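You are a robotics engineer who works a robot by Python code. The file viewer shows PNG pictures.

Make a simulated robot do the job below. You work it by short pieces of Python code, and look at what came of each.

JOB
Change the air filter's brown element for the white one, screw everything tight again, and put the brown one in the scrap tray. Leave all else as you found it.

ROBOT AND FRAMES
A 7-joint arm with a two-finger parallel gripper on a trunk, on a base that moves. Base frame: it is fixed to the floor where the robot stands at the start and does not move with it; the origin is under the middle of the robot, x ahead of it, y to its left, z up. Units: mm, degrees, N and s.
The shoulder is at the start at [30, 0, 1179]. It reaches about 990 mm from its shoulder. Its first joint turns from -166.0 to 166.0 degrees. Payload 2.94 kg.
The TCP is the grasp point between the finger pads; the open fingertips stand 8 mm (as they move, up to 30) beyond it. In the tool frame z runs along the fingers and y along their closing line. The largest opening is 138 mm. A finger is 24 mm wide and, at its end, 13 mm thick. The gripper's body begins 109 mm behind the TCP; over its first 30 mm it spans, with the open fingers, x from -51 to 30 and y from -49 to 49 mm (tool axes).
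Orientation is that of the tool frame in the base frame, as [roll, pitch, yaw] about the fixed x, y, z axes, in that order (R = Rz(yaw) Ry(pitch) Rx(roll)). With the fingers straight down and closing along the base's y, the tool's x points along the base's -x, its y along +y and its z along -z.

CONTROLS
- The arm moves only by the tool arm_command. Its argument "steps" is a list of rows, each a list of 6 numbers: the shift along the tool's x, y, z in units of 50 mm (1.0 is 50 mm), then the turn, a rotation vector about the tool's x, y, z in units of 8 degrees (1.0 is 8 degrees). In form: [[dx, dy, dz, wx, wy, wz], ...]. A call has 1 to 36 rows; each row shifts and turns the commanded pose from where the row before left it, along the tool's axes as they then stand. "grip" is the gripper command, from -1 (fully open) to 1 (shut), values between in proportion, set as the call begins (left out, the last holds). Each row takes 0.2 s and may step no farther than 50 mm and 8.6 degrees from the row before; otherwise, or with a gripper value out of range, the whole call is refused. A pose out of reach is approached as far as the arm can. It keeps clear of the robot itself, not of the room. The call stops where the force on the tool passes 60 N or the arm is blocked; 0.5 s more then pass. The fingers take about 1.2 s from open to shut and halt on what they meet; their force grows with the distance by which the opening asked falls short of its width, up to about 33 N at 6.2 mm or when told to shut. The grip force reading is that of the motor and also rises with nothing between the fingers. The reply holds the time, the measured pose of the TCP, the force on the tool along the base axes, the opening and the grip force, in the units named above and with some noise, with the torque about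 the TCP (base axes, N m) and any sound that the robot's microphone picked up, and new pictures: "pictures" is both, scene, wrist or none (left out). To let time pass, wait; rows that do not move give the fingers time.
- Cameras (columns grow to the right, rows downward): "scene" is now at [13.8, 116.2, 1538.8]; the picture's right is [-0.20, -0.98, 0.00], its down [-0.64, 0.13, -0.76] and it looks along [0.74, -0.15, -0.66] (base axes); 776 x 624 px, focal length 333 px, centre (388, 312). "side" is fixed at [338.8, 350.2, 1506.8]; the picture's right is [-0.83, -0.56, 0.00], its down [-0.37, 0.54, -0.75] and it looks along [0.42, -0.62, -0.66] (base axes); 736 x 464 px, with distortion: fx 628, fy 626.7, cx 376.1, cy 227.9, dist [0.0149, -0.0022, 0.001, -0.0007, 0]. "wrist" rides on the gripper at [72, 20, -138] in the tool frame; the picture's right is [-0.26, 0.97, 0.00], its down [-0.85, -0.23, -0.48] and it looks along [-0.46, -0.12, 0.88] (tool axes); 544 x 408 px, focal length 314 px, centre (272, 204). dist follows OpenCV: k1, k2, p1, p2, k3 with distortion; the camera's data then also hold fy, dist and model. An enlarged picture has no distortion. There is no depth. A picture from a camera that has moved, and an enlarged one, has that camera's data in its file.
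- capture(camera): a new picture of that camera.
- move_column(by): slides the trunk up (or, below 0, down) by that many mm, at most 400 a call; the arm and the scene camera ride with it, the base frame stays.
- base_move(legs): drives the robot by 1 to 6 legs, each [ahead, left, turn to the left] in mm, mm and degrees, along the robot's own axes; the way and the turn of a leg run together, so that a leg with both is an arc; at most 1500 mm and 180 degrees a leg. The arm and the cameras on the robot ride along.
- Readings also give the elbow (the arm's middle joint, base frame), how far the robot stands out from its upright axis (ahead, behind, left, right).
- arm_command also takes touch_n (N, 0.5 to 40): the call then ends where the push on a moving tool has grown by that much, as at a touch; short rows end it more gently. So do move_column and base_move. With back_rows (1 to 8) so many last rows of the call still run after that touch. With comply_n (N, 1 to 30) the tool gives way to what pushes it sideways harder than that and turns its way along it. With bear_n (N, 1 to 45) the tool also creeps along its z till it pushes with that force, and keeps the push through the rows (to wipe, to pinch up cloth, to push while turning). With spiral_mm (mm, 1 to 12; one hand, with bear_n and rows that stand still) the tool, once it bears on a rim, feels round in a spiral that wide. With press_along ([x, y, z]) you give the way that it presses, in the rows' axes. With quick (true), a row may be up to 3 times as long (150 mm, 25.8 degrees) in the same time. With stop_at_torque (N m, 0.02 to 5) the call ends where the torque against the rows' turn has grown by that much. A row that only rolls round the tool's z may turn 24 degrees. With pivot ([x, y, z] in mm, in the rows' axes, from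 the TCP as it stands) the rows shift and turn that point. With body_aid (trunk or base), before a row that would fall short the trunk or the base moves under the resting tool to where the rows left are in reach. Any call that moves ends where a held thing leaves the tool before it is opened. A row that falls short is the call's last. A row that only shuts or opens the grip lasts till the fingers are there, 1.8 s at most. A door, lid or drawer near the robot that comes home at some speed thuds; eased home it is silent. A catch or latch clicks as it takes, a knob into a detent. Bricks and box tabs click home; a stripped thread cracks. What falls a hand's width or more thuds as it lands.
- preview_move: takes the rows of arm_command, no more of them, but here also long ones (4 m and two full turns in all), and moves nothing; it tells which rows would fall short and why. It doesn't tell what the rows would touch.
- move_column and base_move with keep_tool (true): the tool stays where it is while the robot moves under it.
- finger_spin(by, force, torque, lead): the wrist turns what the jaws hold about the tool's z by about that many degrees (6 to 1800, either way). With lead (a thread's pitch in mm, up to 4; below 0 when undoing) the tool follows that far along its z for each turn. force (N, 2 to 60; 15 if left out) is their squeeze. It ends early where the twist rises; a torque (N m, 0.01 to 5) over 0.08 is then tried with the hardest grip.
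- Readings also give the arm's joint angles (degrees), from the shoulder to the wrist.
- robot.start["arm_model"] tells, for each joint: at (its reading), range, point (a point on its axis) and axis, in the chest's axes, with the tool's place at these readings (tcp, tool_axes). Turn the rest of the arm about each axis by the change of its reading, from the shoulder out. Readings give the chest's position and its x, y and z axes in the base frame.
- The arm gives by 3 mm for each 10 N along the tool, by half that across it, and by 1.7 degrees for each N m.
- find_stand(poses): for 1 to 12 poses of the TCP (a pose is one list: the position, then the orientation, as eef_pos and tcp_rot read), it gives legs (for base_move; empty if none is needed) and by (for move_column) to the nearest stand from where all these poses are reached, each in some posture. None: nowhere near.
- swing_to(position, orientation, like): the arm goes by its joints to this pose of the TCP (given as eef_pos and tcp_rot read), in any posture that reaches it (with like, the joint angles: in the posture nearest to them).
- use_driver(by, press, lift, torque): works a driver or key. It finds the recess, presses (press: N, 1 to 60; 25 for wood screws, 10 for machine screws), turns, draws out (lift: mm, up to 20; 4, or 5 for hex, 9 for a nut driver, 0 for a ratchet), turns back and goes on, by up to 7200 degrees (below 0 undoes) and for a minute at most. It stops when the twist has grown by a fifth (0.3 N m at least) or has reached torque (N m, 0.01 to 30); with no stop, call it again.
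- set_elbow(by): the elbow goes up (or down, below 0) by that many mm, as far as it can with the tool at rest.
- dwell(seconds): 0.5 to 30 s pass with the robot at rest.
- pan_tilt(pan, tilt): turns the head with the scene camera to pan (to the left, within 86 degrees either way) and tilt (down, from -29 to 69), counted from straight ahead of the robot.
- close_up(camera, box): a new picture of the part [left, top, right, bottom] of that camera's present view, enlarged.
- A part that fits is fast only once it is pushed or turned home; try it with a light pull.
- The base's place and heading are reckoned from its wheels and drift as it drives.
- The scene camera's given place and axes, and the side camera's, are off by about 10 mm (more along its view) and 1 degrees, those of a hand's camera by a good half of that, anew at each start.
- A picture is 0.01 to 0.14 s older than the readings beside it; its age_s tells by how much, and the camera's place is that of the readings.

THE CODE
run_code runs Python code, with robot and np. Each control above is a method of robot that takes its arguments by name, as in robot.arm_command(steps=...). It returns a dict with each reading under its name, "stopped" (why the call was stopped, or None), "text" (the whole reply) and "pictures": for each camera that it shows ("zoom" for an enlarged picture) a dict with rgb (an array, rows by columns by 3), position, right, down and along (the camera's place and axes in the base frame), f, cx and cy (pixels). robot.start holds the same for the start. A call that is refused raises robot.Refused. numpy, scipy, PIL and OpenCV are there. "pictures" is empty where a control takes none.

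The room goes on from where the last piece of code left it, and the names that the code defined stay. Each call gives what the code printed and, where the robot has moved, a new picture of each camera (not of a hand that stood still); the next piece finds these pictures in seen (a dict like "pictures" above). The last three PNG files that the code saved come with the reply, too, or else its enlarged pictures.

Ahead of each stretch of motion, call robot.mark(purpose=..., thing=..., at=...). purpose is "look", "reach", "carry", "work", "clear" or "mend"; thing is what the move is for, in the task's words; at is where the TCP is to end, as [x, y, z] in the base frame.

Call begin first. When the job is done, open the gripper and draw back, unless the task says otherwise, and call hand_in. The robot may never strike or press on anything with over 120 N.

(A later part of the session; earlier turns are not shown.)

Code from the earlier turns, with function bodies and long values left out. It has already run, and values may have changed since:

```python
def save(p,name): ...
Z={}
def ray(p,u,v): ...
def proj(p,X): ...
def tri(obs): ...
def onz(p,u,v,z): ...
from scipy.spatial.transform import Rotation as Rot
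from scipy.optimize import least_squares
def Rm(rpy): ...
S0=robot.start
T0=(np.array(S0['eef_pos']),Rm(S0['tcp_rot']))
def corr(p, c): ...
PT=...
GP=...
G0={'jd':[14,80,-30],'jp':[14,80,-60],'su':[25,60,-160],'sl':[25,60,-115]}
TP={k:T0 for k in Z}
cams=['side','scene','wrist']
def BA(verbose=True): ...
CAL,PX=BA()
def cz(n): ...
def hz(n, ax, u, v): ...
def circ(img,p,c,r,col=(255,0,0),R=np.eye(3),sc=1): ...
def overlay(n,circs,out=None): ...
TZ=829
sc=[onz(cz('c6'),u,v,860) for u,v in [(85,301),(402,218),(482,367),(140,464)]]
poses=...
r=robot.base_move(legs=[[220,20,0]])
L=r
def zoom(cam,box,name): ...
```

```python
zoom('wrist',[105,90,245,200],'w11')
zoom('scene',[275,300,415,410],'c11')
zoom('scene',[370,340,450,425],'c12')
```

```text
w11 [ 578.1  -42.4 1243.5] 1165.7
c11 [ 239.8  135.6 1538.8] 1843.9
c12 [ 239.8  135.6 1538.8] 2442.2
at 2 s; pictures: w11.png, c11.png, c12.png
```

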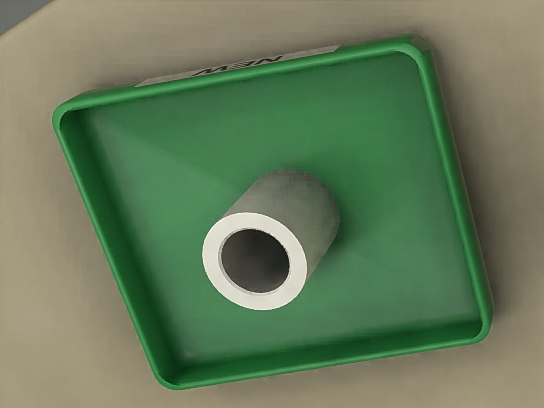

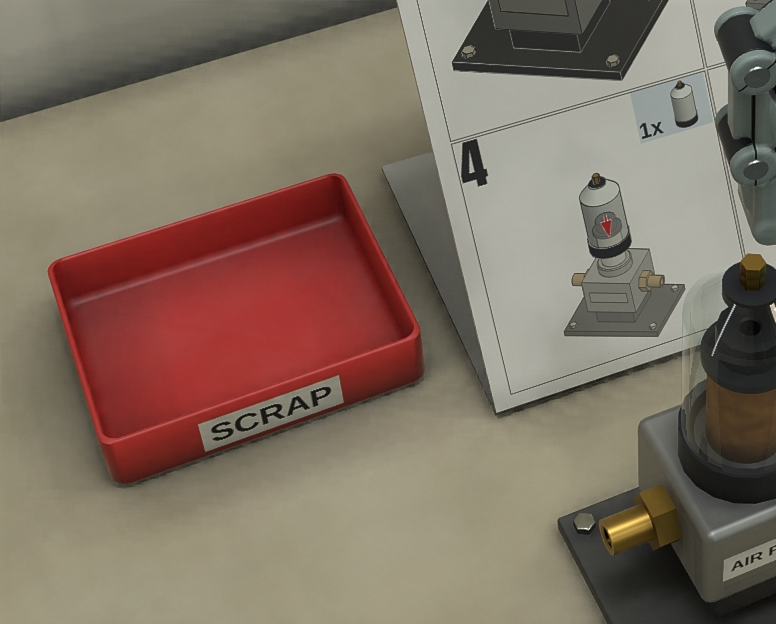

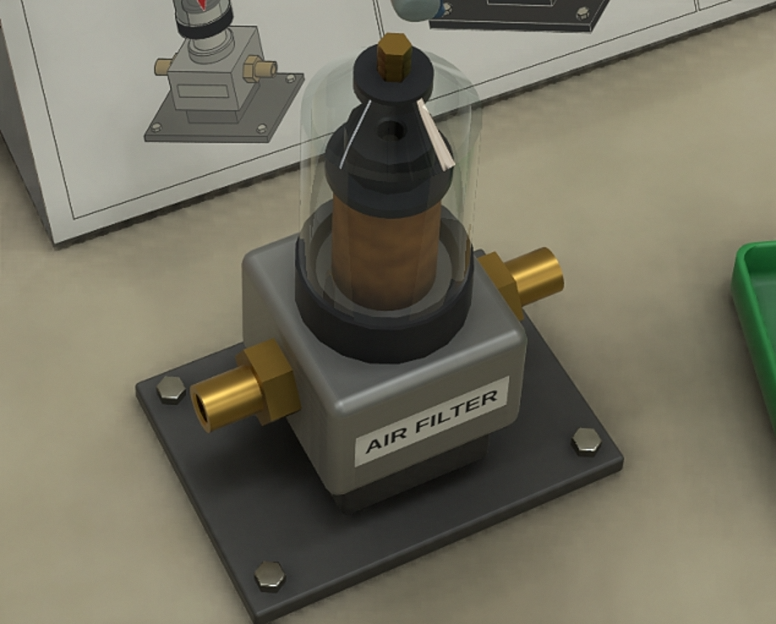

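```python
PT['tip']+=[('w10',366.5,364.5),('c12',394.5,44)]
PT['bA']+=[('w10',106.5,182.5),('c12',587,438.5)]
PT['bB']+=[('w10',345,49.5),('c12',269.5,572)]
PT['bC']+=[('w10',406.5,207.5),('c12',170.5,387)]
PT['bD']=[('w10',181.5,320),('w10',181.5,320)]
PT['white']+=[('w11',254.5,261),('c10',603.5,297.5)]
PT['pB']+=[('w10',354,17),('c10',132,514)]
PT['pA']+=[('w10',79,171),('c12',623,460)]
PT['pC']+=[('w10',429,212),('c12',135,385)]
PT['cardin']+=[('w10',465,343),('c12',74,218)]
PT['cardfoot']+=[('c11',383,166)]
PT['scrapTR']+=[('c11',339,375)];PT['scrapBR']+=[('c11',343,403)]
PT['newTR']+=[('c10',694,430)];PT['newTL']+=[('c10',554,441)]
PT['nuthole']=[('c1',382,157),('s1',366,147),('w1',318,289),('c12',391,131)]
del PT['bD']
GP+=[('su',-1,1,'s10',249,46),('su',1,1,'s10',333.5,75.5),('sl',-1,1,'s10',256.5,140.5),('sl',1,1,'s10',337,171),('jp',1,1,'s10',273,316),('jd',1,1,'s10',281.5,388.5),('jd',1,-1,'s10',489,214)]
def shift(p,o):
    Rz=Rot.from_euler('z',o[2],degrees=True).as_matrix(); q=dict(p)
    q['position']=Rz@p['position']+[o[0],o[1],0]
    for k in ('right','down','along'): q[k]=Rz@p[k]
    return q
def BA(verbose=True):
    names=list(PT);gn=list(G0)
    x0=np.concatenate([np.zeros(18)]+[PX.get(k,tri([(Z[n],u,v) for n,u,v in PT[k]])[0]) for k in names]+[G0[k] for k in gn]+[np.zeros(3)])
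    def res(x,show=False):
        C={c:x[6*i:6*i+6] for i,c in enumerate(cams)}; off=x[-3:]
        r=list(off/[4,4,.3])
        for c in cams:
            s=0.55 if c=='wrist' else 1
            r+=list(C[c]/(s*np.array([6,6,10,.6,.6,.6])))
        Q={};Q2={}
        def q0(n):
            if n not in Q: Q[n]=corr(Z[n],C[Z[n]['cam']])
            return Q[n]
        def q(n):
            if n not in Q2: Q2[n]=q0(n) if (Z[n].get('stand',0)==1 or Z[n]['cam']=='side') else shift(q0(n),off)
            return Q2[n]
        P={}
        for i,k in enumerate(names):
            X=x[18+3*i:21+3*i]; P[k]=X; e=[proj(q(n),X)-[u,v] for n,u,v in PT[k]]
            r+=list(np.ravel(e)/1.2)
            if show: print(k,X,np.round(np.ravel(e),1))
        m=(P['bA']+P['bC'])/2
        r+=[(P['bA'][2]-P['bB'][2])/.3,(P['bC'][2]-P['bB'][2])/.3]+list((P['tip']-m)[:2]/.4)+list((P['nuthole']-m)[:2]/.4)
        o=18+3*len(names); Rz=Rot.from_euler('z',off[2],degrees=True).as_matrix()
        for g,sx,sy,n,u,v in GP:
            j=gn.index(g); Lc=x[o+3*j:o+3*j+3]*[sx,sy,1]; X=TP[n][0]+TP[n][1]@Lc
            if Z[n].get('stand',0)==0: X=Rz@X+[off[0],off[1],0]
            e=proj(q(n),X)-[u,v]; r+=list(e/1.5)
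            if show: print(g,Lc,n,np.round(e,1))
        return np.array(r)
    s=least_squares(res,x0,loss='soft_l1',f_scale=2)
    if verbose: res(s.x,True)
    C={c:s.x[6*i:6*i+6] for i,c in enumerate(cams)}
    cov=np.linalg.inv(s.jac.T@s.jac)
    print(C,s.x[-3:]); print('sd',np.sqrt(np.diag(cov))[:21])
    return C,{k:s.x[18+3*i:21+3*i] for i,k in enumerate(names)}
CAL,PX=BA()
```

```text
tip [ 700.67   -0.89 1020.08] [ 0.8  1.6 -0.2 -0.   1.  -0.3 -0.4  0.2  0.3 -1.7]
bA [676.03 -68.3  833.59] [-0.4 -0.6  1.4 -0.7  0.5  0.2 -0.  -0.8 -0.8  0.4]
bB [648.01  47.66 833.63] [-0.2 -0.6  0.3 -0.5  0.2 -0.1  0.5  0.5  0.1  1.1]
bC [725.26  66.62 833.67] [-0.4 -0.3  0.2  1.5 -0.  -0.2 -0.3 -0.5]
white [ 677.95 -199.71  876.26] [-0.3 -0.3 -0.  -0.8  0.3  0.1 -0.4  0.4 -0.4  2.5]
pB [636.43  54.14 827.83] [-0.1  1.   0.9 -0.1  1.3  1.5 -0.5 -0.1 -0.   0.2]
pA [668.83 -79.75 828.32] [-0.3  1.5  0.1  1.4  0.1 -0.3  0.6 -0.2]
pC [731.82  77.99 829.16] [ 0.2 -0.2 -1.3  0.9 -0.4 -0.4  0.3 -0.8]
cardin [804.77  88.64 834.3 ] [ 1.   0.6 -0.1 -0.4 -0.3 -0.1  0.1  0.8 -0.4  0. ]
cardfoot [987.82 135.14 823.44] [-0.3 -0.2  0.8 -0.5 -0.8  1. ]
tablec [ 631.2  -425.6   820.51] [ 0.1  1.4  0.3 -0.6]
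scrapTR [820.65 169.61 849.25] [-0.4 -0.9  0.   0.7  0.5 -0.1  0.1  0.3]
scrapBR [820.52 169.75 829.  ] [ 0.4  0.8 -0.3  0.5  0.1  1.2  0.5 -1. ]
newTR [ 619.43 -228.76  839.25] [ 0.7 -1.1 -0.2  0.7 -1.4 -1.  -1.5 -0.8]
newTL [ 626.92 -158.94  839.82] [-0.4 -0.2 -0.2  0.3  1.2 -1.1  1.1 -0.7]
nuthole [700.57  -0.62 980.97] [-0.1  0.2  0.4 -1.4 -1.7 -1.3 -1.4 -0.5]
jd [ 13.78  82.06 -32.19] c5 [0.1 0.4]
jd [ 13.78  82.06 -32.19] w6 [ 0.  -0.4]
jd [ 13.78 -82.06 -32.19] c5 [2.2 1.8]
jd [ 13.78 -82.06 -32.19] w7 [0.2 0.6]
jp [ 13.39  83.14 -72.2 ] c5 [-0.2  0.1]
jp [ 13.39 -83.14 -72.2 ] c5 [-0.4 -0.1]
jp [ 13.39  83.14 -72.2 ] s5 [0.1 3.5]
su [ -20.84   47.02 -165.84] s5 [0.8 0.2]
su [  20.84   47.02 -165.84] s5 [ 0.4 -0.4]
sl [ -20.79   47.11 -123.95] s5 [-0.3  0.1]
sl [  20.79   47.11 -123.95] s5 [ 0.2 -0.9]
su [ -20.84   47.02 -165.84] c5 [ 0.1 -0.5]
su [  20.84   47.02 -165.84] c5 [0.  0.2]
sl [ -20.79   47.11 -123.95] c5 [ 0.8 -0.3]
sl [  20.79   47.11 -123.95] c5 [-0.4  0.2]
su [ -20.84   47.02 -165.84] s10 [-0.4  0.5]
su [  20.84   47.02 -165.84] s10 [-0.3  0.3]
sl [ -20.79   47.11 -123.95] s10 [-0.3  0.3]
sl [  20.79   47.11 -123.95] s10 [-0.5  0.5]
jp [ 13.39  83.14 -72.2 ] s10 [ 0.1 -3. ]
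jd [ 13.78  82.06 -32.19] s10 [-0.2 -2.4]
jd [ 13.78 -82.06 -32.19] s10 [-3.3  0.4]
{'side': array([-2.32, -2.82, -2.47,  0.19,  0.46, -0.44]), 'scene': array([  1.23,  -1.24, -14.25,  -0.47,  -0.62,   0.31]), 'wrist': array([-3.  ,  0.13,  7.27,  0.08,  0.15, -0.02])} [4.1  0.17 0.07]
sd [1.69 3.27 6.78 0.12 0.15 0.11 1.94 2.97 6.57 0.1  0.14 0.09 0.53 1.95
 3.5  0.1  0.14 0.11 1.02 0.81 4.6 ]
at 2 s; pictures: none, as the robot has not moved
```

```python
def Rdown(yaw=0): return Rot.from_euler('z',yaw,degrees=True).as_matrix()@np.diag([-1.,1,-1])
def gw(w): return float(np.clip(1-2*w/138,-1,1))
def pose(): return np.array(L['eef_pos'],float),Rm(L['tcp_rot'])
def yawof(R=None):
    R=pose()[1] if R is None else R
    return float(np.degrees(np.arctan2(-R[1,0],-R[0,0])))
def rows_from(poses,start=None):
    p,R=start or pose(); rows=[]
    for q,S in poses:
        rows.append([float(x) for x in np.r_[R.T@(q-p)/50, np.degrees(Rot.from_matrix(R.T@S).as_rotvec())/8]]); p,R=q,S
    return rows
def plan(wps,R1=None,step=40,rad=40,rot_span=(0,1),start=None):
    p0,R0=start or pose(); R1=R0 if R1 is None else R1
    P=[p0]+[np.array(w,float) for w in wps]; pts=[P[0]]
    for i in range(1,len(P)-1):
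        a,b,c=P[i-1],P[i],P[i+1]; la,lc=np.linalg.norm(a-b),np.linalg.norm(c-b)
        r=rad[i-1] if hasattr(rad,'__len__') else rad
        s=b+(a-b)*min(r,la*(1 if i==1 else .5))/la; e=b+(c-b)*min(r,lc*(1 if i==len(P)-2 else .5))/lc
        pts+=[(1-t)**2*s+2*t*(1-t)*b+t*t*e for t in np.linspace(0,1,15)]
    pts.append(P[-1]); pts=np.array(pts); s=np.r_[0,np.cumsum(np.linalg.norm(np.diff(pts,axis=0),axis=1))]
    rv=Rot.from_matrix(R0.T@R1).as_rotvec(); ang=np.degrees(np.linalg.norm(rv))
    n=1
    while True:
        w=np.array([min(1,(i+1)/2.5,(n-i)/3.) for i in range(n)]); u=np.cumsum(w)/w.sum(); du=w.max()/w.sum()
        if du*s[-1]<=step and du*ang/(rot_span[1]-rot_span[0])<=8.2: break
        n+=1
    out=[]
    for t in u:
        q=np.array([np.interp(t*s[-1],s,pts[:,k]) for k in range(3)]); tr=np.clip((t-rot_span[0])/(rot_span[1]-rot_span[0]),0,1)
        out.append((q,R0@Rot.from_rotvec(rv*tr).as_matrix()))
    return rows_from(out,(p0,R0))
def show(r):
    keys=('elbow','trunk travel','robot x','stands out','chest','head pan')
    print(' | '.join(l for l in r['text'].split('\n') if not l.startswith(keys)))
def cmd(rows,**k):
    global L
    r=robot.arm_command(steps=rows,**k); L=r; show(r); return r
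def go(wps,R1=None,step=40,rad=40,rot_span=(0,1),tail=0,**k):
    return cmd(plan(wps,R1,step,rad,rot_span)+[[0]*6]*tail,**k)
def zat(cam,X,half,name):
    p=robot.capture(camera=cam)['pictures'][cam]; u,v=proj(corr(p,CAL[cam]),X); H,Wd=p['rgb'].shape[:2]
    hw=half*Wd/H
    u=np.clip(u,hw,Wd-hw); v=np.clip(v,half,H-half)
    return zoom(cam,[u-hw,v-half,u+hw,v+half],name)
AX=np.array([700.7,-0.9])
robot.mark(purpose='reach',thing='air filter bowl',at=[*AX,975])
go([[AX[0],AX[1],1090],[AX[0],AX[1],1045]],Rdown(0),step=30,grip=gw(80))
zat('wrist',[*AX,990],110,'w20'); zat('side',[*AX,1030],80,'s20'); zat('scene',[*AX,1020],55,'c20')
```

```text
time: 3.7 | eef_pos: [701.3, -2.1, 1045.5] | tcp_rot: [-179.9, 0.0, 179.9] | contact_force: [0.2, -0.2, 0.5] | wrist_torque: [0.02, -0.01, -0.02] | gripper_width: 79.7 | grasp_force: 0.1 | joint angles: [11.3, 19.3, 10.5, 109.3, -4.4, 51.8, 1.4] | joints allow a turn about the tool's z of: [230.0, -220.0]
w20 [ 628.6   20.8 1185.4] 581.5
s20 [ 338.8  350.2 1506.8] 1806.2
c20 [ 240.1  135.7 1538.8] 1887.1
at 4 s; pictures: scene, wrist, side, w20.png, s20.png, c20.png
```

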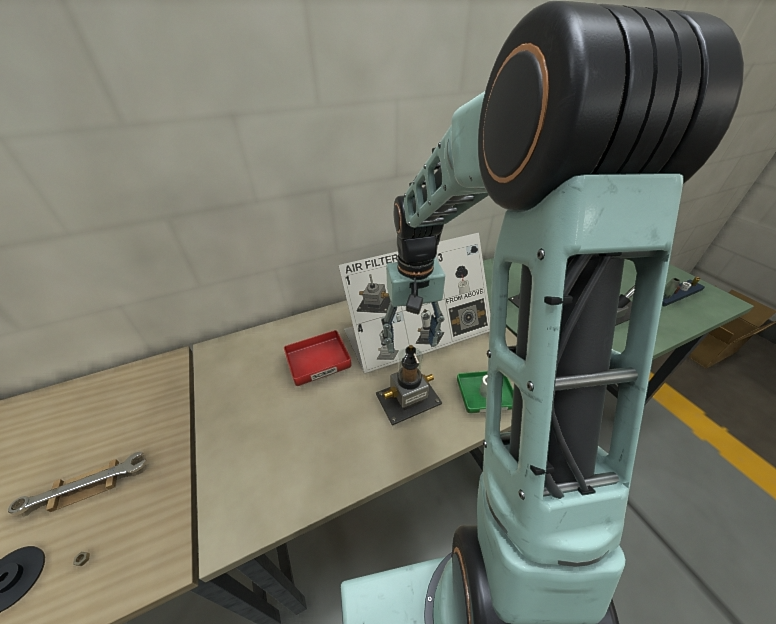

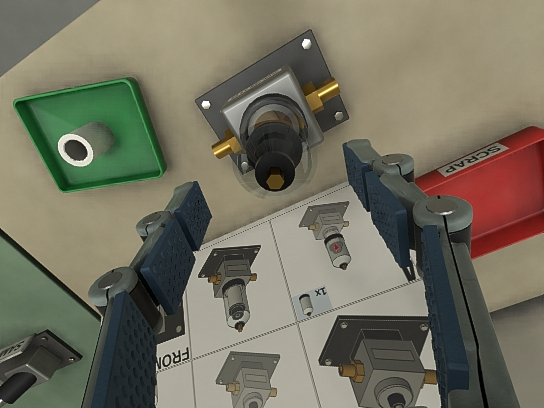

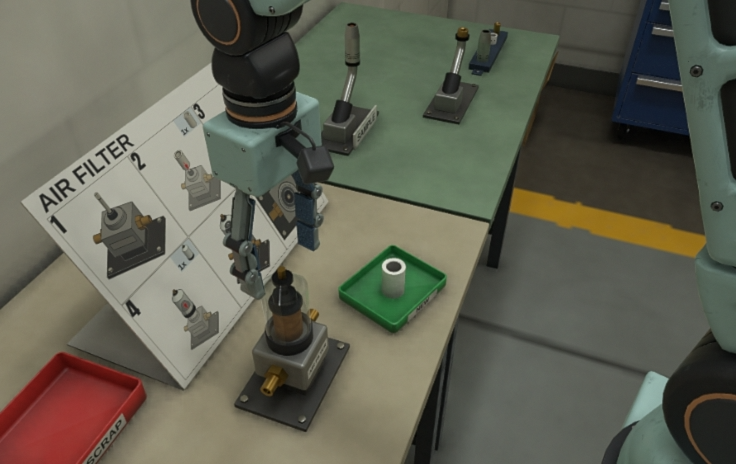

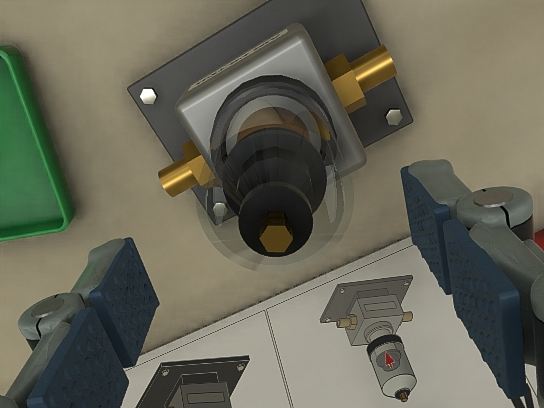

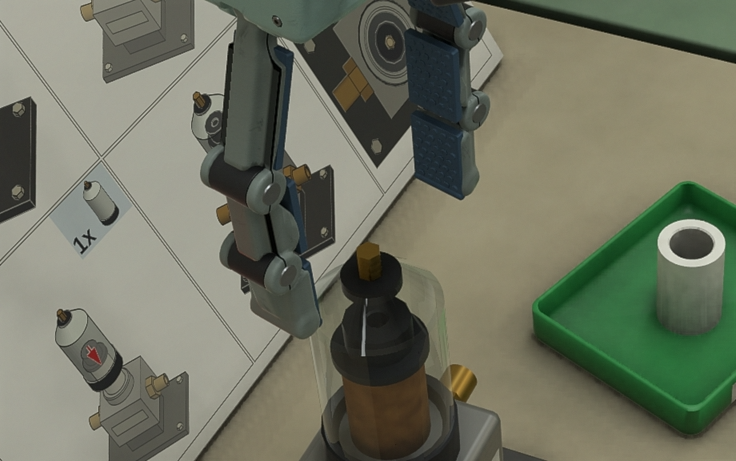

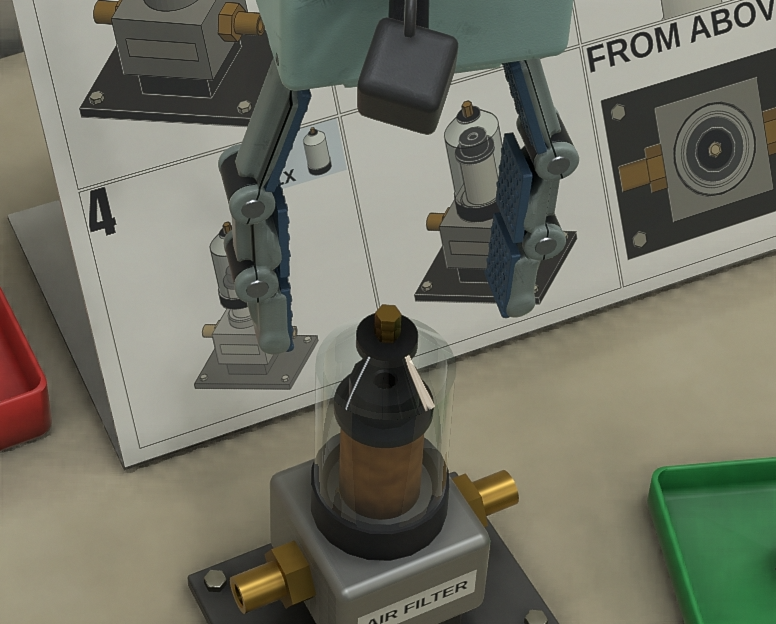

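```python
PT['tip']+=[('w20',276.5,239),('c20',388.5,313)]
PT['bA']+=[('w20',148.5,96.5)]; PT['bC']+=[('w20',394.5,118),('c20',215.5,577.5)]
G0['jd80']=[13.5,53,-14];G0['jp80']=[13.5,53,-54];G0['ft80']=[11,40,26]
GP+=[('jd80',1,1,'w20',494,198),('jd80',1,-1,'w20',49,307.5),('jd80',1,1,'c20',258,289.5),('jd80',1,-1,'c20',544.5,246),('jd80',1,1,'s20',288.5,273),('jd80',1,-1,'s20',484,111),
('jp80',1,1,'c20',253,209),('jp80',1,-1,'c20',561,164),('jp80',1,1,'s20',272,194.5),('jp80',1,-1,'s20',478,28),('sl',1,1,'s20',277,21),
('ft80',1,1,'w20',402,168),('ft80',1,-1,'w20',131,238),('ft80',-1,1,'w20',412,241),('ft80',-1,-1,'w20',159,304),('ft80',1,-1,'s20',460,198),('ft80',-1,-1,'s20',415,177),('ft80',1,-1,'c20',505,316),('ft80',1,1,'c20',293,350)]
CAL,PX=BA()
```

```text
tip [ 701.14   -0.94 1018.62] [ 0.5  1.9  0.1  0.3  1.2 -1.   0.7  0.   0.8 -1.6 -0.7 -0.3 -0.1 -1.2]
bA [676.33 -68.51 831.54] [-0.4 -0.6  1.3 -0.6  0.5  0.3  0.3 -0.5 -0.7  0.3 -0.5 -0. ]
bB [648.03  47.93 831.6 ] [-0.2 -0.5  0.3 -0.4  0.1 -0.1  0.7  0.8  0.3  1.2]
bC [725.67  66.97 831.65] [-0.4 -0.4  0.2  1.4 -0.2  0.1 -0.  -0.6 -0.8 -0.3 -0.9  0.1]
white [ 678.29 -200.51  874.41] [-0.2 -0.5  0.1 -0.8  0.3  0.2 -0.1  0.4 -0.1  2.5]
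pB [636.3   54.43 825.97] [-0.1  1.   0.8 -0.1  1.2  1.5 -0.3  0.   0.2  0.3]
pA [669.04 -80.   826.27] [-0.3  1.5  0.1  1.4  0.4 -0.3  0.8 -0.1]
pC [732.06  78.48 827.3 ] [ 0.2 -0.2 -1.4  0.9 -0.4 -0.4  0.3 -0.8]
cardin [805.22  89.26 832.56] [ 1.   0.6 -0.3 -0.6 -0.5 -0.1  0.1  0.8 -0.5  0. ]
cardfoot [989.26 136.05 821.3 ] [-0.3 -0.2  0.8 -0.5 -0.8  1.1]
tablec [ 631.77 -427.44  818.18] [ 0.1  1.2  0.2 -0.6]
scrapTR [821.02 170.55 847.66] [-0.3 -0.9 -0.2  0.5  0.3 -0.2  0.1  0.4]
scrapBR [820.88 170.7  827.34] [ 0.5  0.8 -0.5  0.3 -0.2  1.1  0.5 -1. ]
newTR [ 619.62 -229.67  837.19] [ 0.7 -1.1 -0.2  0.8 -1.4 -0.9 -1.5 -0.8]
newTL [ 627.09 -159.57  837.75] [-0.4 -0.2 -0.2  0.4  1.2 -1.1  1.2 -0.7]
nuthole [700.91  -0.57 979.57] [-0.1  0.2  0.2 -1.4 -1.3 -1.6 -1.1 -0.5]
jd [ 13.86  82.07 -31.86] c5 [ 0.6 -0.3]
jd [ 13.86  82.07 -31.86] w6 [ 4.4 -1.3]
jd [ 13.86 -82.07 -31.86] c5 [1.4 1.6]
jd [ 13.86 -82.07 -31.86] w7 [ 4.1 -0.4]
jp [ 13.54  83.39 -71.9 ] c5 [-0.3 -0. ]
jp [ 13.54 -83.39 -71.9 ] c5 [-0.5  0.1]
jp [ 13.54  83.39 -71.9 ] s5 [0.4 3.6]
su [ -20.91   47.06 -165.77] s5 [1.  0.2]
su [  20.91   47.06 -165.77] s5 [ 0.6 -0.3]
sl [ -20.84   47.33 -123.62] s5 [-0.3  0.5]
sl [  20.84   47.33 -123.62] s5 [ 0.1 -0.4]
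su [ -20.91   47.06 -165.77] c5 [ 0.3 -0.5]
su [  20.91   47.06 -165.77] c5 [0.1 0.3]
sl [ -20.84   47.33 -123.62] c5 [0.4 0.1]
sl [  20.84   47.33 -123.62] c5 [-1.   0.5]
su [ -20.91   47.06 -165.77] s10 [-0.7  0.5]
su [  20.91   47.06 -165.77] s10 [-0.7  0.3]
sl [ -20.84   47.33 -123.62] s10 [-0.8  0.6]
sl [  20.84   47.33 -123.62] s10 [-1.1  0.9]
jp [ 13.54  83.39 -71.9 ] s10 [-0.1 -3.1]
jd [ 13.86  82.07 -31.86] s10 [-0.2 -3. ]
jd [ 13.86 -82.07 -31.86] s10 [-3.6  0.3]
jd80 [ 13.54  53.93 -10.91] w20 [-2.5  0.6]
jd80 [ 13.54 -53.93 -10.91] w20 [-2.8  0.3]
jd80 [ 13.54  53.93 -10.91] c20 [ 0.1 -0.5]
jd80 [ 13.54 -53.93 -10.91] c20 [ 2.4 -0.7]
jd80 [ 13.54  53.93 -10.91] s20 [0.9 1.8]
jd80 [ 13.54 -53.93 -10.91] s20 [-3.5  0.4]
jp80 [ 13.47  55.42 -50.94] c20 [-0.7  0.4]
jp80 [ 13.47 -55.42 -50.94] c20 [-0.   0.5]
jp80 [ 13.47  55.42 -50.94] s20 [ 0.1 -0.8]
jp80 [ 13.47 -55.42 -50.94] s20 [-0.3 -0.2]
sl [  20.84   47.33 -123.62] s20 [ 1.6 -3.7]
ft80 [11.74 40.91 26.78] w20 [-1.5  1.4]
ft80 [ 11.74 -40.91  26.78] w20 [-0.5  0.4]
ft80 [-11.74  40.91  26.78] w20 [0.6 1.1]
ft80 [-11.74 -40.91  26.78] w20 [-1.3 -0.6]
ft80 [ 11.74 -40.91  26.78] s20 [1.2 1.2]
ft80 [-11.74 -40.91  26.78] s20 [ 0.6 -0.7]
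ft80 [ 11.74 -40.91  26.78] c20 [-1.3  1. ]
ft80 [11.74 40.91 26.78] c20 [-0.4 -0. ]
{'side': array([-1.46, -2.65, -4.15,  0.15,  0.4 , -0.47]), 'scene': array([  1.25,  -0.98, -16.17,  -0.48,  -0.66,   0.29]), 'wrist': array([-4.38,  0.26,  7.49,  0.14,  0.31, -0.05])} [ 3.23 -0.32  0.08]
sd [1.5  3.   3.24 0.12 0.13 0.09 1.54 2.91 3.25 0.09 0.12 0.08 0.42 1.82
 3.42 0.08 0.12 0.09 0.54 0.28 3.91]
at 4 s; pictures: none, as the robot has not moved
```

```python
AX=np.array([701.0,-0.8])
robot.mark(purpose='reach',thing='air filter bowl',at=[*AX,970])
go([[*AX,970]],Rdown(0),step=25,grip=gw(70))
cmd([[0]*6]*3,grip=1)
zat('wrist',[*AX,970],130,'w21'); zat('side',[*AX,960],70,'s21')
```

```text
time: 5.1 | eef_pos: [700.3, 1.5, 970.1] | tcp_rot: [-179.9, -0.1, 179.9] | contact_force: [-0.8, 0.1, 0.1] | wrist_torque: [0.02, 0.03, -0.02] | gripper_width: 69.9 | grasp_force: 0.1 | joint angles: [9.9, 26.7, 9.2, 113.0, -6.3, 40.8, 3.2] | joints allow a turn about the tool's z of: [230.0, -220.0]
time: 6.2 | eef_pos: [699.8, 1.3, 969.8] | tcp_rot: [-179.8, 0.0, 179.9] | contact_force: [-0.2, -0.6, -0.3] | mean force: [-0.24, -1.16, -0.13] | wrist_torque: [0.0, -0.02, -0.03] | gripper_width: 53.0 | grasp_force: 32.7 | joint angles: [9.9, 26.7, 9.1, 113.1, -6.4, 40.7, 3.2] | joints allow a turn about the tool's z of: [230.0, -220.0]
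w21 [ 627.8   21.9 1108.6] 492.7
s21 [ 338.8  350.2 1506.8] 2064.7
at 6 s; pictures: scene, wrist, side, w21.png, s21.png
```

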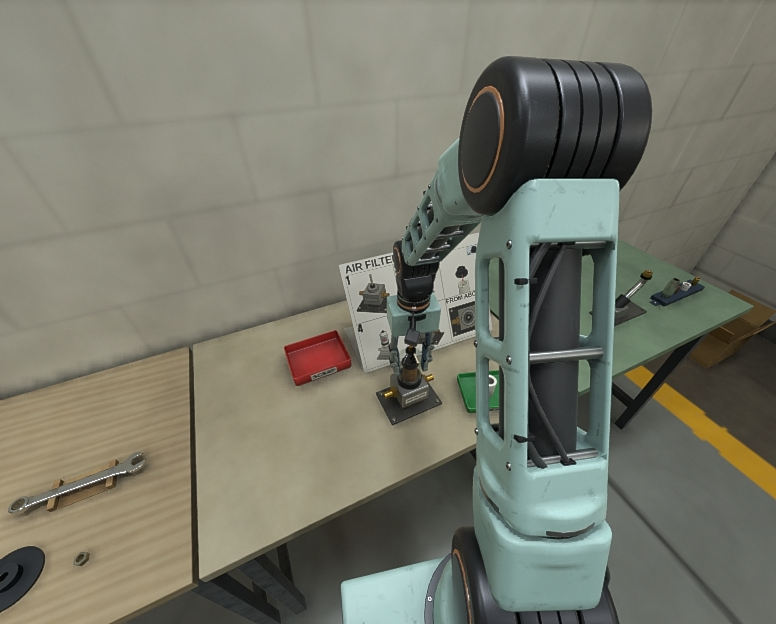

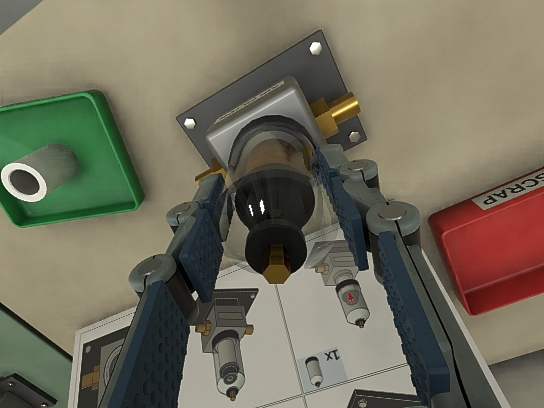

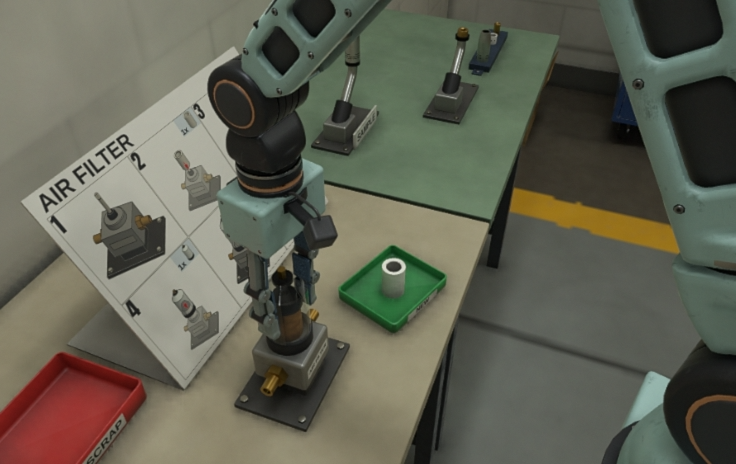

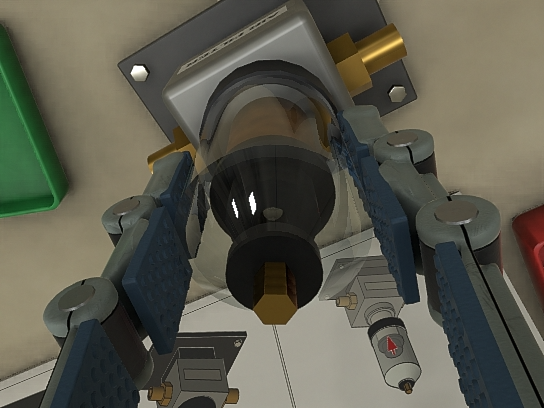

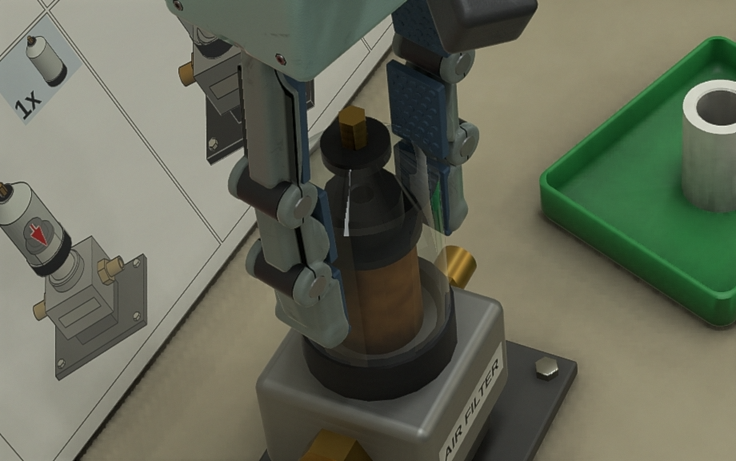

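```python
for k,u,v in [('tip',275,310),('bA',139.5,73),('bC',397.5,95)]:
    print(k,proj(cz('w21'),PX[k]),(u,v),onz(cz('w21'),u,v,PX[k][2]),PX[k])
def totool(X,T=None):
    p,R=T or pose(); return R.T@(np.array(X)-p)
print(totool(onz(cz('w21'),275,310,PX['tip'][2])))
print(totool(Z['w21']['position']),totool(Z['w20']['position'],TP['w20']),totool(Z['w10']['position'],TP['w10']),totool(Z['w1']['position'],T0))
for a,b in [((403,139),(319,289)),((126,205),(468,146)),((455,212),(302,208)),((75,297),(464,65))]:
    X,e=tri([(cz('w21'),*a),(cz('s21'),*b)]); print(X,totool(X),e)
r=robot.capture(camera='wrist'); print(r['text'], r.keys())
```

```text
tip [273.54 311.83] (275, 310) [ 700.72   -0.5  1018.62] [ 701.14   -0.94 1018.62]
bA [138.    72.56] (139.5, 73) [676.77 -67.8  831.54] [676.33 -68.51 831.54]
bC [397.52  94.28] (397.5, 95) [726.08  66.9  831.65] [725.67  66.97 831.65]
[ -0.93  -1.97 -48.82]
[  72.04   19.99 -138.87] [  72.74   22.53 -139.94] [  72.24   20.13 -140.34] [  72.3    21.25 -141.04]
[686.54  39.45 977.34] [13.33 38.1  -7.68] [0.4, 0.4]
[684.63 -39.   980.78] [ 15.1  -40.36 -10.84] [0.1, 0.1]
[ 687.35   40.23 1016.96] [ 12.52  38.75 -47.3 ] [0.1, 0.1]
[ 685.93  -41.35 1018.22] [ 13.8  -42.84 -48.27] [0.2, 0.2]
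taken dict_keys(['stopped', 'text', 'taken', 'pictures'])
at 6 s; pictures: none, as the robot has not moved
```

```python
def Acam(p):
    A=np.array([p['right'],p['down'],p['along']]).T; U,_,Vt=np.linalg.svd(A); return U@Vt
Ms=[TP[n][1].T@Acam(Z[n]) for n in ('w1','w10','w20','w21')]
M=Rot.from_matrix(Ms).mean().as_matrix()
print([np.degrees(Rot.from_matrix(m@M.T).as_rotvec()) for m in Ms]); print(np.round(M,4).tolist())
CO=np.array([72.2,19.7,-138.0])
def campose(p):
    R=Acam(p)@M.T; return p['position']-R@CO,R
for grp,w in [([k for k in Z if Z[k].get('stand',0)==0],'w1'),(['w10','c10','s10','w11','c11','c12'],'w10'),(['w20','s20','c20'],'w20'),(['w21','s21'],'w21')]:
    for n in grp: TP[n]=campose(Z[w])
    print(TP[w][0],Rot.from_matrix(TP[w][1]).as_euler('xyz',degrees=True))
PT['tip']+=[('w21',275,310),('s21',352.5,114)];PT['bA']+=[('w21',139.5,73)];PT['bC']+=[('w21',397.5,95)]
G0['jd53']=[13.5,40,-9];G0['jp53']=[13.5,40,-48]
GP+=[('jd53',1,1,'w21',403,139),('jd53',1,1,'s21',319,289),('jd53',1,-1,'w21',126,205),('jd53',1,-1,'s21',468,146),('jp53',1,1,'w21',455,212),('jp53',1,1,'s21',302,208),('jp53',1,-1,'w21',75,297),('jp53',1,-1,'s21',464,65),('sl',1,1,'s21',281,59),('sl',-1,1,'s21',181,4)]
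CAL,PX=BA()
print(totool(PX['tip'],TP['w21']))
```

```text
[array([ 0.07, -0.01, -0.01]), array([-0.02,  0.02, -0.03]), array([0.01, 0.02, 0.02]), array([-0.06, -0.04,  0.02])]
[[-0.2624, -0.8491, -0.4585], [0.965, -0.2316, -0.1232], [-0.0016, -0.4748, 0.8801]]
[ 424.22  -80.9  1106.77] [-179.83    0.01 -179.99]
[ 650.23  -62.38 1105.5 ] [-179.92   -0.02  179.93]
[ 700.7     0.69 1047.41] [-179.89   -0.02  179.88]
[700.05   1.71 970.7 ] [-179.86    0.04  179.88]
tip [ 701.3     1.66 1017.53] [ 0.1  2.2 -0.3  0.3  1.  -0.5 -0.2  0.1  0.4 -1.3  0.2  0.2 -0.4 -1.
 -0.5  0.1  0.4 -0.2]
bA [676.45 -66.63 828.46] [ 0.  -0.7  1.4 -0.8  0.5  0.3 -0.1 -0.9 -0.5  0.4  0.5  0.2 -0.2 -0.4]
bB [647.95  50.99 828.5 ] [-0.2 -0.4  0.3 -0.7  0.2  0.1  0.6  0.5  0.2  1.1]
bC [726.33  70.2  828.55] [-0.3 -0.4  0.4  1.3 -0.3 -0.1  0.2 -0.6 -0.1 -0.  -0.7  0.1  0.3 -0.7]
white [ 678.82 -200.11  871.17] [ 0.1 -0.4 -0.1 -0.7  0.4  0.1 -0.3  0.6 -0.3  2.6]
pB [636.22  57.55 822.55] [-0.2  1.2  0.9 -0.2  1.2  1.6 -0.5 -0.1  0.1  0.2]
pA [669.38 -78.25 822.78] [-0.1  1.5  0.1  1.4  0.1 -0.2  0.6 -0.2]
pC [732.97  81.89 823.97] [ 0.1 -0.1 -1.3  0.8 -0.4 -0.4  0.4 -0.8]
cardin [806.97  92.81 829.23] [ 1.   0.6 -0.2 -0.5 -0.3 -0.1  0.1  0.8 -0.4  0. ]
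cardfoot [993.19 140.26 817.86] [-0.2 -0.3  0.8 -0.4 -0.7  1. ]
tablec [ 632.97 -430.62  812.8 ] [ 0.1  1.1  0.2 -0.5]
scrapTR [822.81 174.96 844.64] [-0.4 -0.8  0.   0.6  0.5 -0.1  0.2  0.4]
scrapBR [822.74 175.13 824.05] [ 0.4  0.9 -0.4  0.4  0.1  1.1  0.6 -1. ]
newTR [ 619.95 -229.98  832.93] [ 0.8 -1.1 -0.2  0.8 -1.4 -0.9 -1.6 -0.9]
newTL [ 627.27 -158.91  833.86] [-0.3 -0.1 -0.2  0.3  1.1 -1.   1.1 -0.7]
nuthole [701.23   1.93 977.98] [-0.1  0.1 -0.  -1.3 -1.7 -1.2 -1.2 -0.4]
jd [ 13.93  83.22 -28.21] c5 [0.2 0.8]
jd [ 13.93  83.22 -28.21] w6 [-0.2  0. ]
jd [ 13.93 -83.22 -28.21] c5 [2.5 1.9]
jd [ 13.93 -83.22 -28.21] w7 [-0.  1.]
jp [ 13.6   84.26 -69.01] c5 [-0.1  0.2]
jp [ 13.6  -84.26 -69.01] c5 [-0.4 -0.3]
jp [ 13.6   84.26 -69.01] s5 [-0.1  4.2]
su [ -21.14   47.46 -164.02] s5 [0.5 0. ]
su [  21.14   47.46 -164.02] s5 [ 0.4 -0.4]
sl [ -20.94   47.57 -121.53] s5 [-0.1  0.2]
sl [  20.94   47.57 -121.53] s5 [-0.1 -0.9]
su [ -21.14   47.46 -164.02] c5 [ 0.3 -0.5]
su [  21.14   47.46 -164.02] c5 [-0.   0.1]
sl [ -20.94   47.57 -121.53] c5 [ 1.3 -0.1]
sl [  20.94   47.57 -121.53] c5 [-0.3 -0.3]
su [ -21.14   47.46 -164.02] s10 [-0.3  0.7]
su [  21.14   47.46 -164.02] s10 [-0.4  0.4]
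sl [ -20.94   47.57 -121.53] s10 [0.3 0.4]
sl [  20.94   47.57 -121.53] s10 [-0.6  0.4]
jp [ 13.6   84.26 -69.01] s10 [ 0.4 -2.9]
jd [ 13.93  83.22 -28.21] s10 [ 0.1 -1.9]
jd [ 13.93 -83.22 -28.21] s10 [-2.6  0.5]
jd80 [13.51 54.24 -9.01] w20 [-1.1  0.5]
jd80 [ 13.51 -54.24  -9.01] w20 [-1.6 -0.1]
jd80 [13.51 54.24 -9.01] c20 [-0.  -0.5]
jd80 [ 13.51 -54.24  -9.01] c20 [ 1.6 -0.5]
jd80 [13.51 54.24 -9.01] s20 [1.1 1.5]
jd80 [ 13.51 -54.24  -9.01] s20 [-3.3  0.3]
jp80 [ 13.56  55.83 -49.4 ] c20 [-1.1  0.5]
jp80 [ 13.56 -55.83 -49.4 ] c20 [-0.7  0.7]
jp80 [ 13.56  55.83 -49.4 ] s20 [ 0.1 -0.9]
jp80 [ 13.56 -55.83 -49.4 ] s20 [-0.  -0.4]
sl [  20.94   47.57 -121.53] s20 [ 1.6 -1.1]
ft80 [11.83 41.06 28.68] w20 [-0.6  0.9]
ft80 [ 11.83 -41.06  28.68] w20 [ 0.5 -0.2]
ft80 [-11.83  41.06  28.68] w20 [1.6 0.9]
ft80 [-11.83 -41.06  28.68] w20 [-0.3 -1. ]
ft80 [ 11.83 -41.06  28.68] s20 [1.7 0.7]
ft80 [-11.83 -41.06  28.68] s20 [ 1.2 -1.2]
ft80 [ 11.83 -41.06  28.68] c20 [-1.9  0.9]
ft80 [11.83 41.06 28.68] c20 [-0.1 -0.3]
jd53 [13.62 40.65 -5.52] w21 [-0.7 -1.2]
jd53 [13.62 40.65 -5.52] s21 [-1.2 -0.8]
jd53 [ 13.62 -40.65  -5.52] w21 [-0.2  0.7]
jd53 [ 13.62 -40.65  -5.52] s21 [0.3 0.6]
jp53 [ 13.49  41.51 -46.28] w21 [ 1.4 -0.9]
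jp53 [ 13.49  41.51 -46.28] s21 [ 0.9 -0.2]
jp53 [ 13.49 -41.51 -46.28] w21 [ 1.4 -0.3]
jp53 [ 13.49 -41.51 -46.28] s21 [-0.8 -1.4]
sl [  20.94   47.57 -121.53] s21 [-0.2  0.3]
sl [ -20.94   47.57 -121.53] s21 [-2.   1.2]
{'side': array([ -0.17,  -1.52, -11.13,   0.11,   0.25,  -0.45]), 'scene': array([ -0.82,  -0.5 , -23.06,  -0.45,  -0.72,   0.3 ]), 'wrist': array([-1.97, -1.  ,  6.11,  0.05,  0.25, -0.07])} [ 0.68 -0.32  0.06]
sd [1.37 2.96 2.96 0.11 0.12 0.08 1.36 2.88 2.95 0.08 0.11 0.07 0.3  1.79
 3.38 0.07 0.09 0.08 0.49 0.21 3.81]
[ -1.28  -0.16 -46.83]
at 6 s; pictures: none, as the robot has not moved
```

```python
def pose():
    return campose(robot.capture(camera='wrist')['pictures']['wrist'])
def zoom(cam,box,name):
    r=robot.close_up(camera=cam,box=[int(round(b)) for b in box]); p=r['pictures']['zoom']; save(p,name+'.png'); p['cam']=cam; p['stand']=1; Z[name]=p
    TP[name]=pose()
    return p
def st():
    p,R=pose(); print('  pose',p,'yaw %.1f'%yawof(R),'z axis',np.round(R[:,2],4).tolist())
def cmd(rows,**k):
    global L
    r=robot.arm_command(steps=rows,**k); L=r; show(r); st(); return r
def spin(**k):
    global L
    r=robot.finger_spin(**k); L=r; show(r); st(); return r
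AX=np.array([701.3,1.7])
robot.mark(purpose='work',thing='air filter bowl',at=[*AX,975])
cmd([[-1.2/50,0,0,0,0,-1.5/8],[0,0,0,0,0,-2.5/8]])
```

```text
time: 6.9 | eef_pos: [699.8, 1.2, 969.8] | tcp_rot: [-179.9, 0.0, -177.0] | contact_force: [-3.5, -0.7, 0.3] | wrist_torque: [0.0, -0.04, -0.35] | gripper_width: 53.0 | grasp_force: 32.4 | joint angles: [10.5, 26.8, 9.9, 112.9, -6.9, 40.9, 0.5] | joints allow a turn about the tool's z of: [230.0, -220.0]
  pose [700.13   1.52 972.59] yaw 3.1 z axis [0.0006, -0.0027, -1.0]
at 7 s; pictures: scene, wrist, side
```

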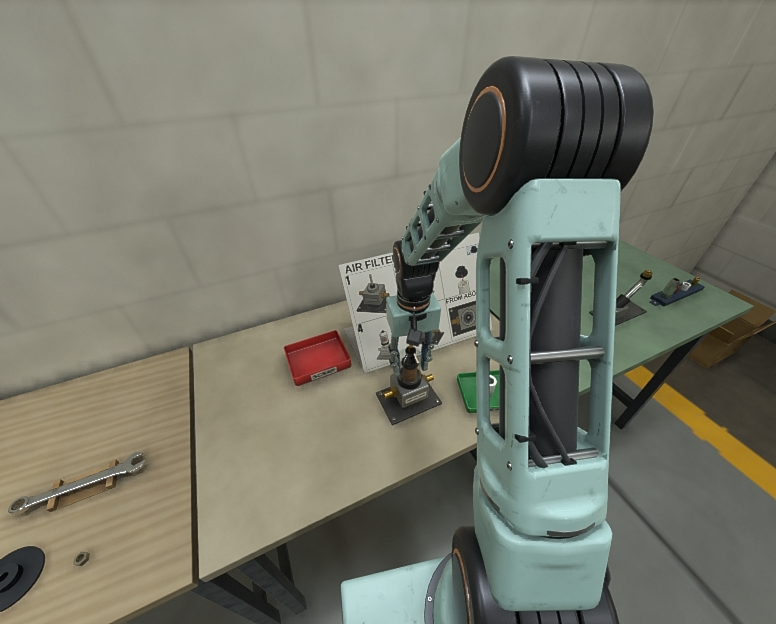

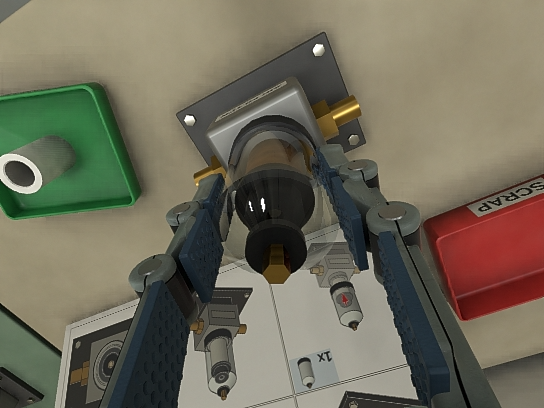

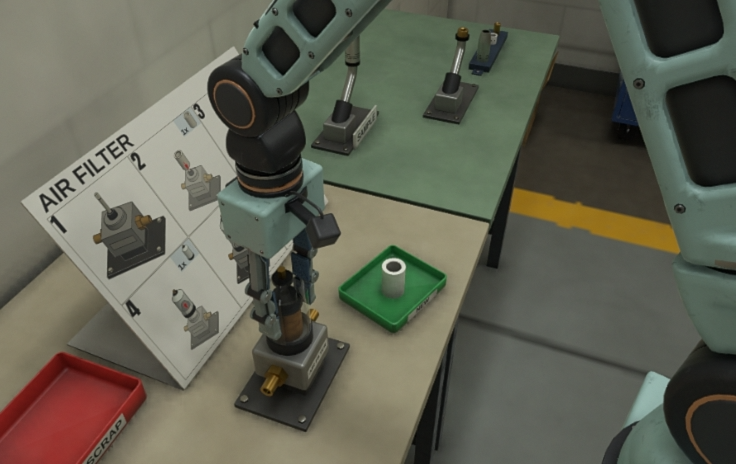

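```python
print(seen['wrist']['position'],seen['scene']['position'])
for i in range(3):
    p=robot.capture(camera='wrist')['pictures']['wrist']; print(p['position'],p['age_s'])
p=robot.close_up(camera='wrist',box=[100,50,400,300])['pictures']['zoom']; print(p['position'])
print(L['text'])
AM=robot.start['arm_model']
def fk(r):
    q=np.array(r['joint angles'])-AM['at']; R=np.eye(3); t=np.zeros(3)
    for a,pt,ax in zip(q,AM['point'],AM['axis']):
        Q=Rot.from_rotvec(np.radians(a)*np.array(ax)/np.linalg.norm(ax)).as_matrix(); t=t+R@(np.array(pt)-Q@pt); R=R@Q
    C=np.array(r['chest axes']).T
    return np.array(r['chest position'])+C@(R@AM['tcp']+t)
print(fk(L))
p=zat('wrist',[*AX,970],130,'w22')
for k in ('bA','bC','tip'): print(proj(cz('w22'),PX[k]))
```

```text
[ 626.9   17.7 1110.5] [ 239.7  135.5 1538.8]
[ 626.9   17.7 1110.5] 0.099
[ 626.9   17.7 1110.5] 0.099
[ 626.9   17.7 1110.5] 0.099
[ 626.9   17.7 1110.5]
time: 6.9
eef_pos: [699.8, 1.2, 969.8]
tcp_rot: [-179.9, 0.0, -177.0]
contact_force: [-3.5, -0.7, 0.3]
wrist_torque: [0.0, -0.04, -0.35]
gripper_width: 53.0
grasp_force: 32.4
joint angles: [10.5, 26.8, 9.9, 112.9, -6.9, 40.9, 0.5]
elbow: [444.3, -8.1, 1485.7]
joints allow a turn about the tool's z of: [230.0, -220.0]
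trunk travel left (down, up): [-399.0, 55.0]
robot x, y, heading: [224.9, 21.4, -0.1]
stands out: [526.0, 283.0, 283.0, 283.0]
chest position: [225.8, 18.8, 1179.0]
chest axes: [[1.0, -0.0022, 0.0004], [0.0022, 1.0, 0.0002], [-0.0004, -0.0002, 1.0]]
head pan, tilt: [-11.3, 41.0]
[700.18  -0.27 970.77]
[139.31  65.77]
[394.91 101.62]
[273.91 305.84]
at 7 s; pictures: w22.png
```

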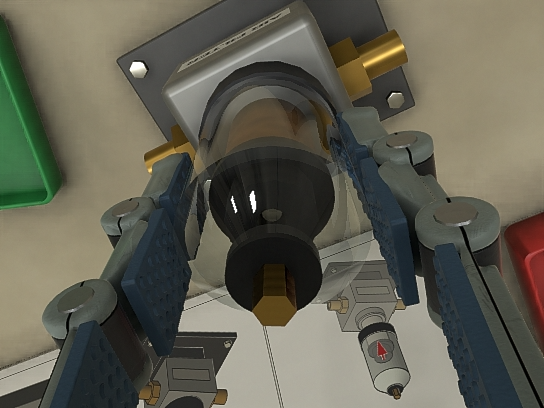

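```python
EO=np.array([0,1.0,2.2])
def pose():
    p,R=campose(robot.capture(camera='wrist')['pictures']['wrist'])
    # the offset between the two is fixed in the tool frame
    return (p+np.array(L['eef_pos'])+R@(EO*[-1,1,-1]))/2,R
def st():
    p,R=pose(); pc,_=campose(robot.capture(camera='wrist')['pictures']['wrist'])
    print('  pose',p,'yaw %.1f'%yawof(R),'z axis',np.round(R[:,2],4).tolist(),'cam-eef(tool)',R.T@(pc-L['eef_pos']))
robot.mark(purpose='work',thing='air filter bowl',at=[*AX,978])
spin(by=-1440,lead=-2,force=20,torque=1.5)
zat('wrist',[*AX,970],130,'w23'); zat('side',[*AX,950],70,'s23'); zat('scene',[*AX,940],45,'c23');
```

```text
time: 45.0 | eef_pos: [702.7, 0.9, 980.5] | tcp_rot: [179.6, 0.0, 24.2] | contact_force: [-0.2, -0.8, -0.6] | wrist_torque: [0.0, 0.01, -0.01] | gripper_width: 52.6 | grasp_force: 32.4 | joint angles: [49.9, 42.8, 62.9, 112.2, -47.4, 55.8, -167.7] | fingers rolled: -1100.0 | strokes: 7 | stopped: it has come off its thread and is still held
  pose [702.88   0.97 982.42] yaw -155.9 z axis [0.0001, -0.0027, -1.0] cam-eef(tool) [ 0.38 -0.97 -1.63]
at 45 s; pictures: scene, wrist, side, w23.png, s23.png, c23.png
```

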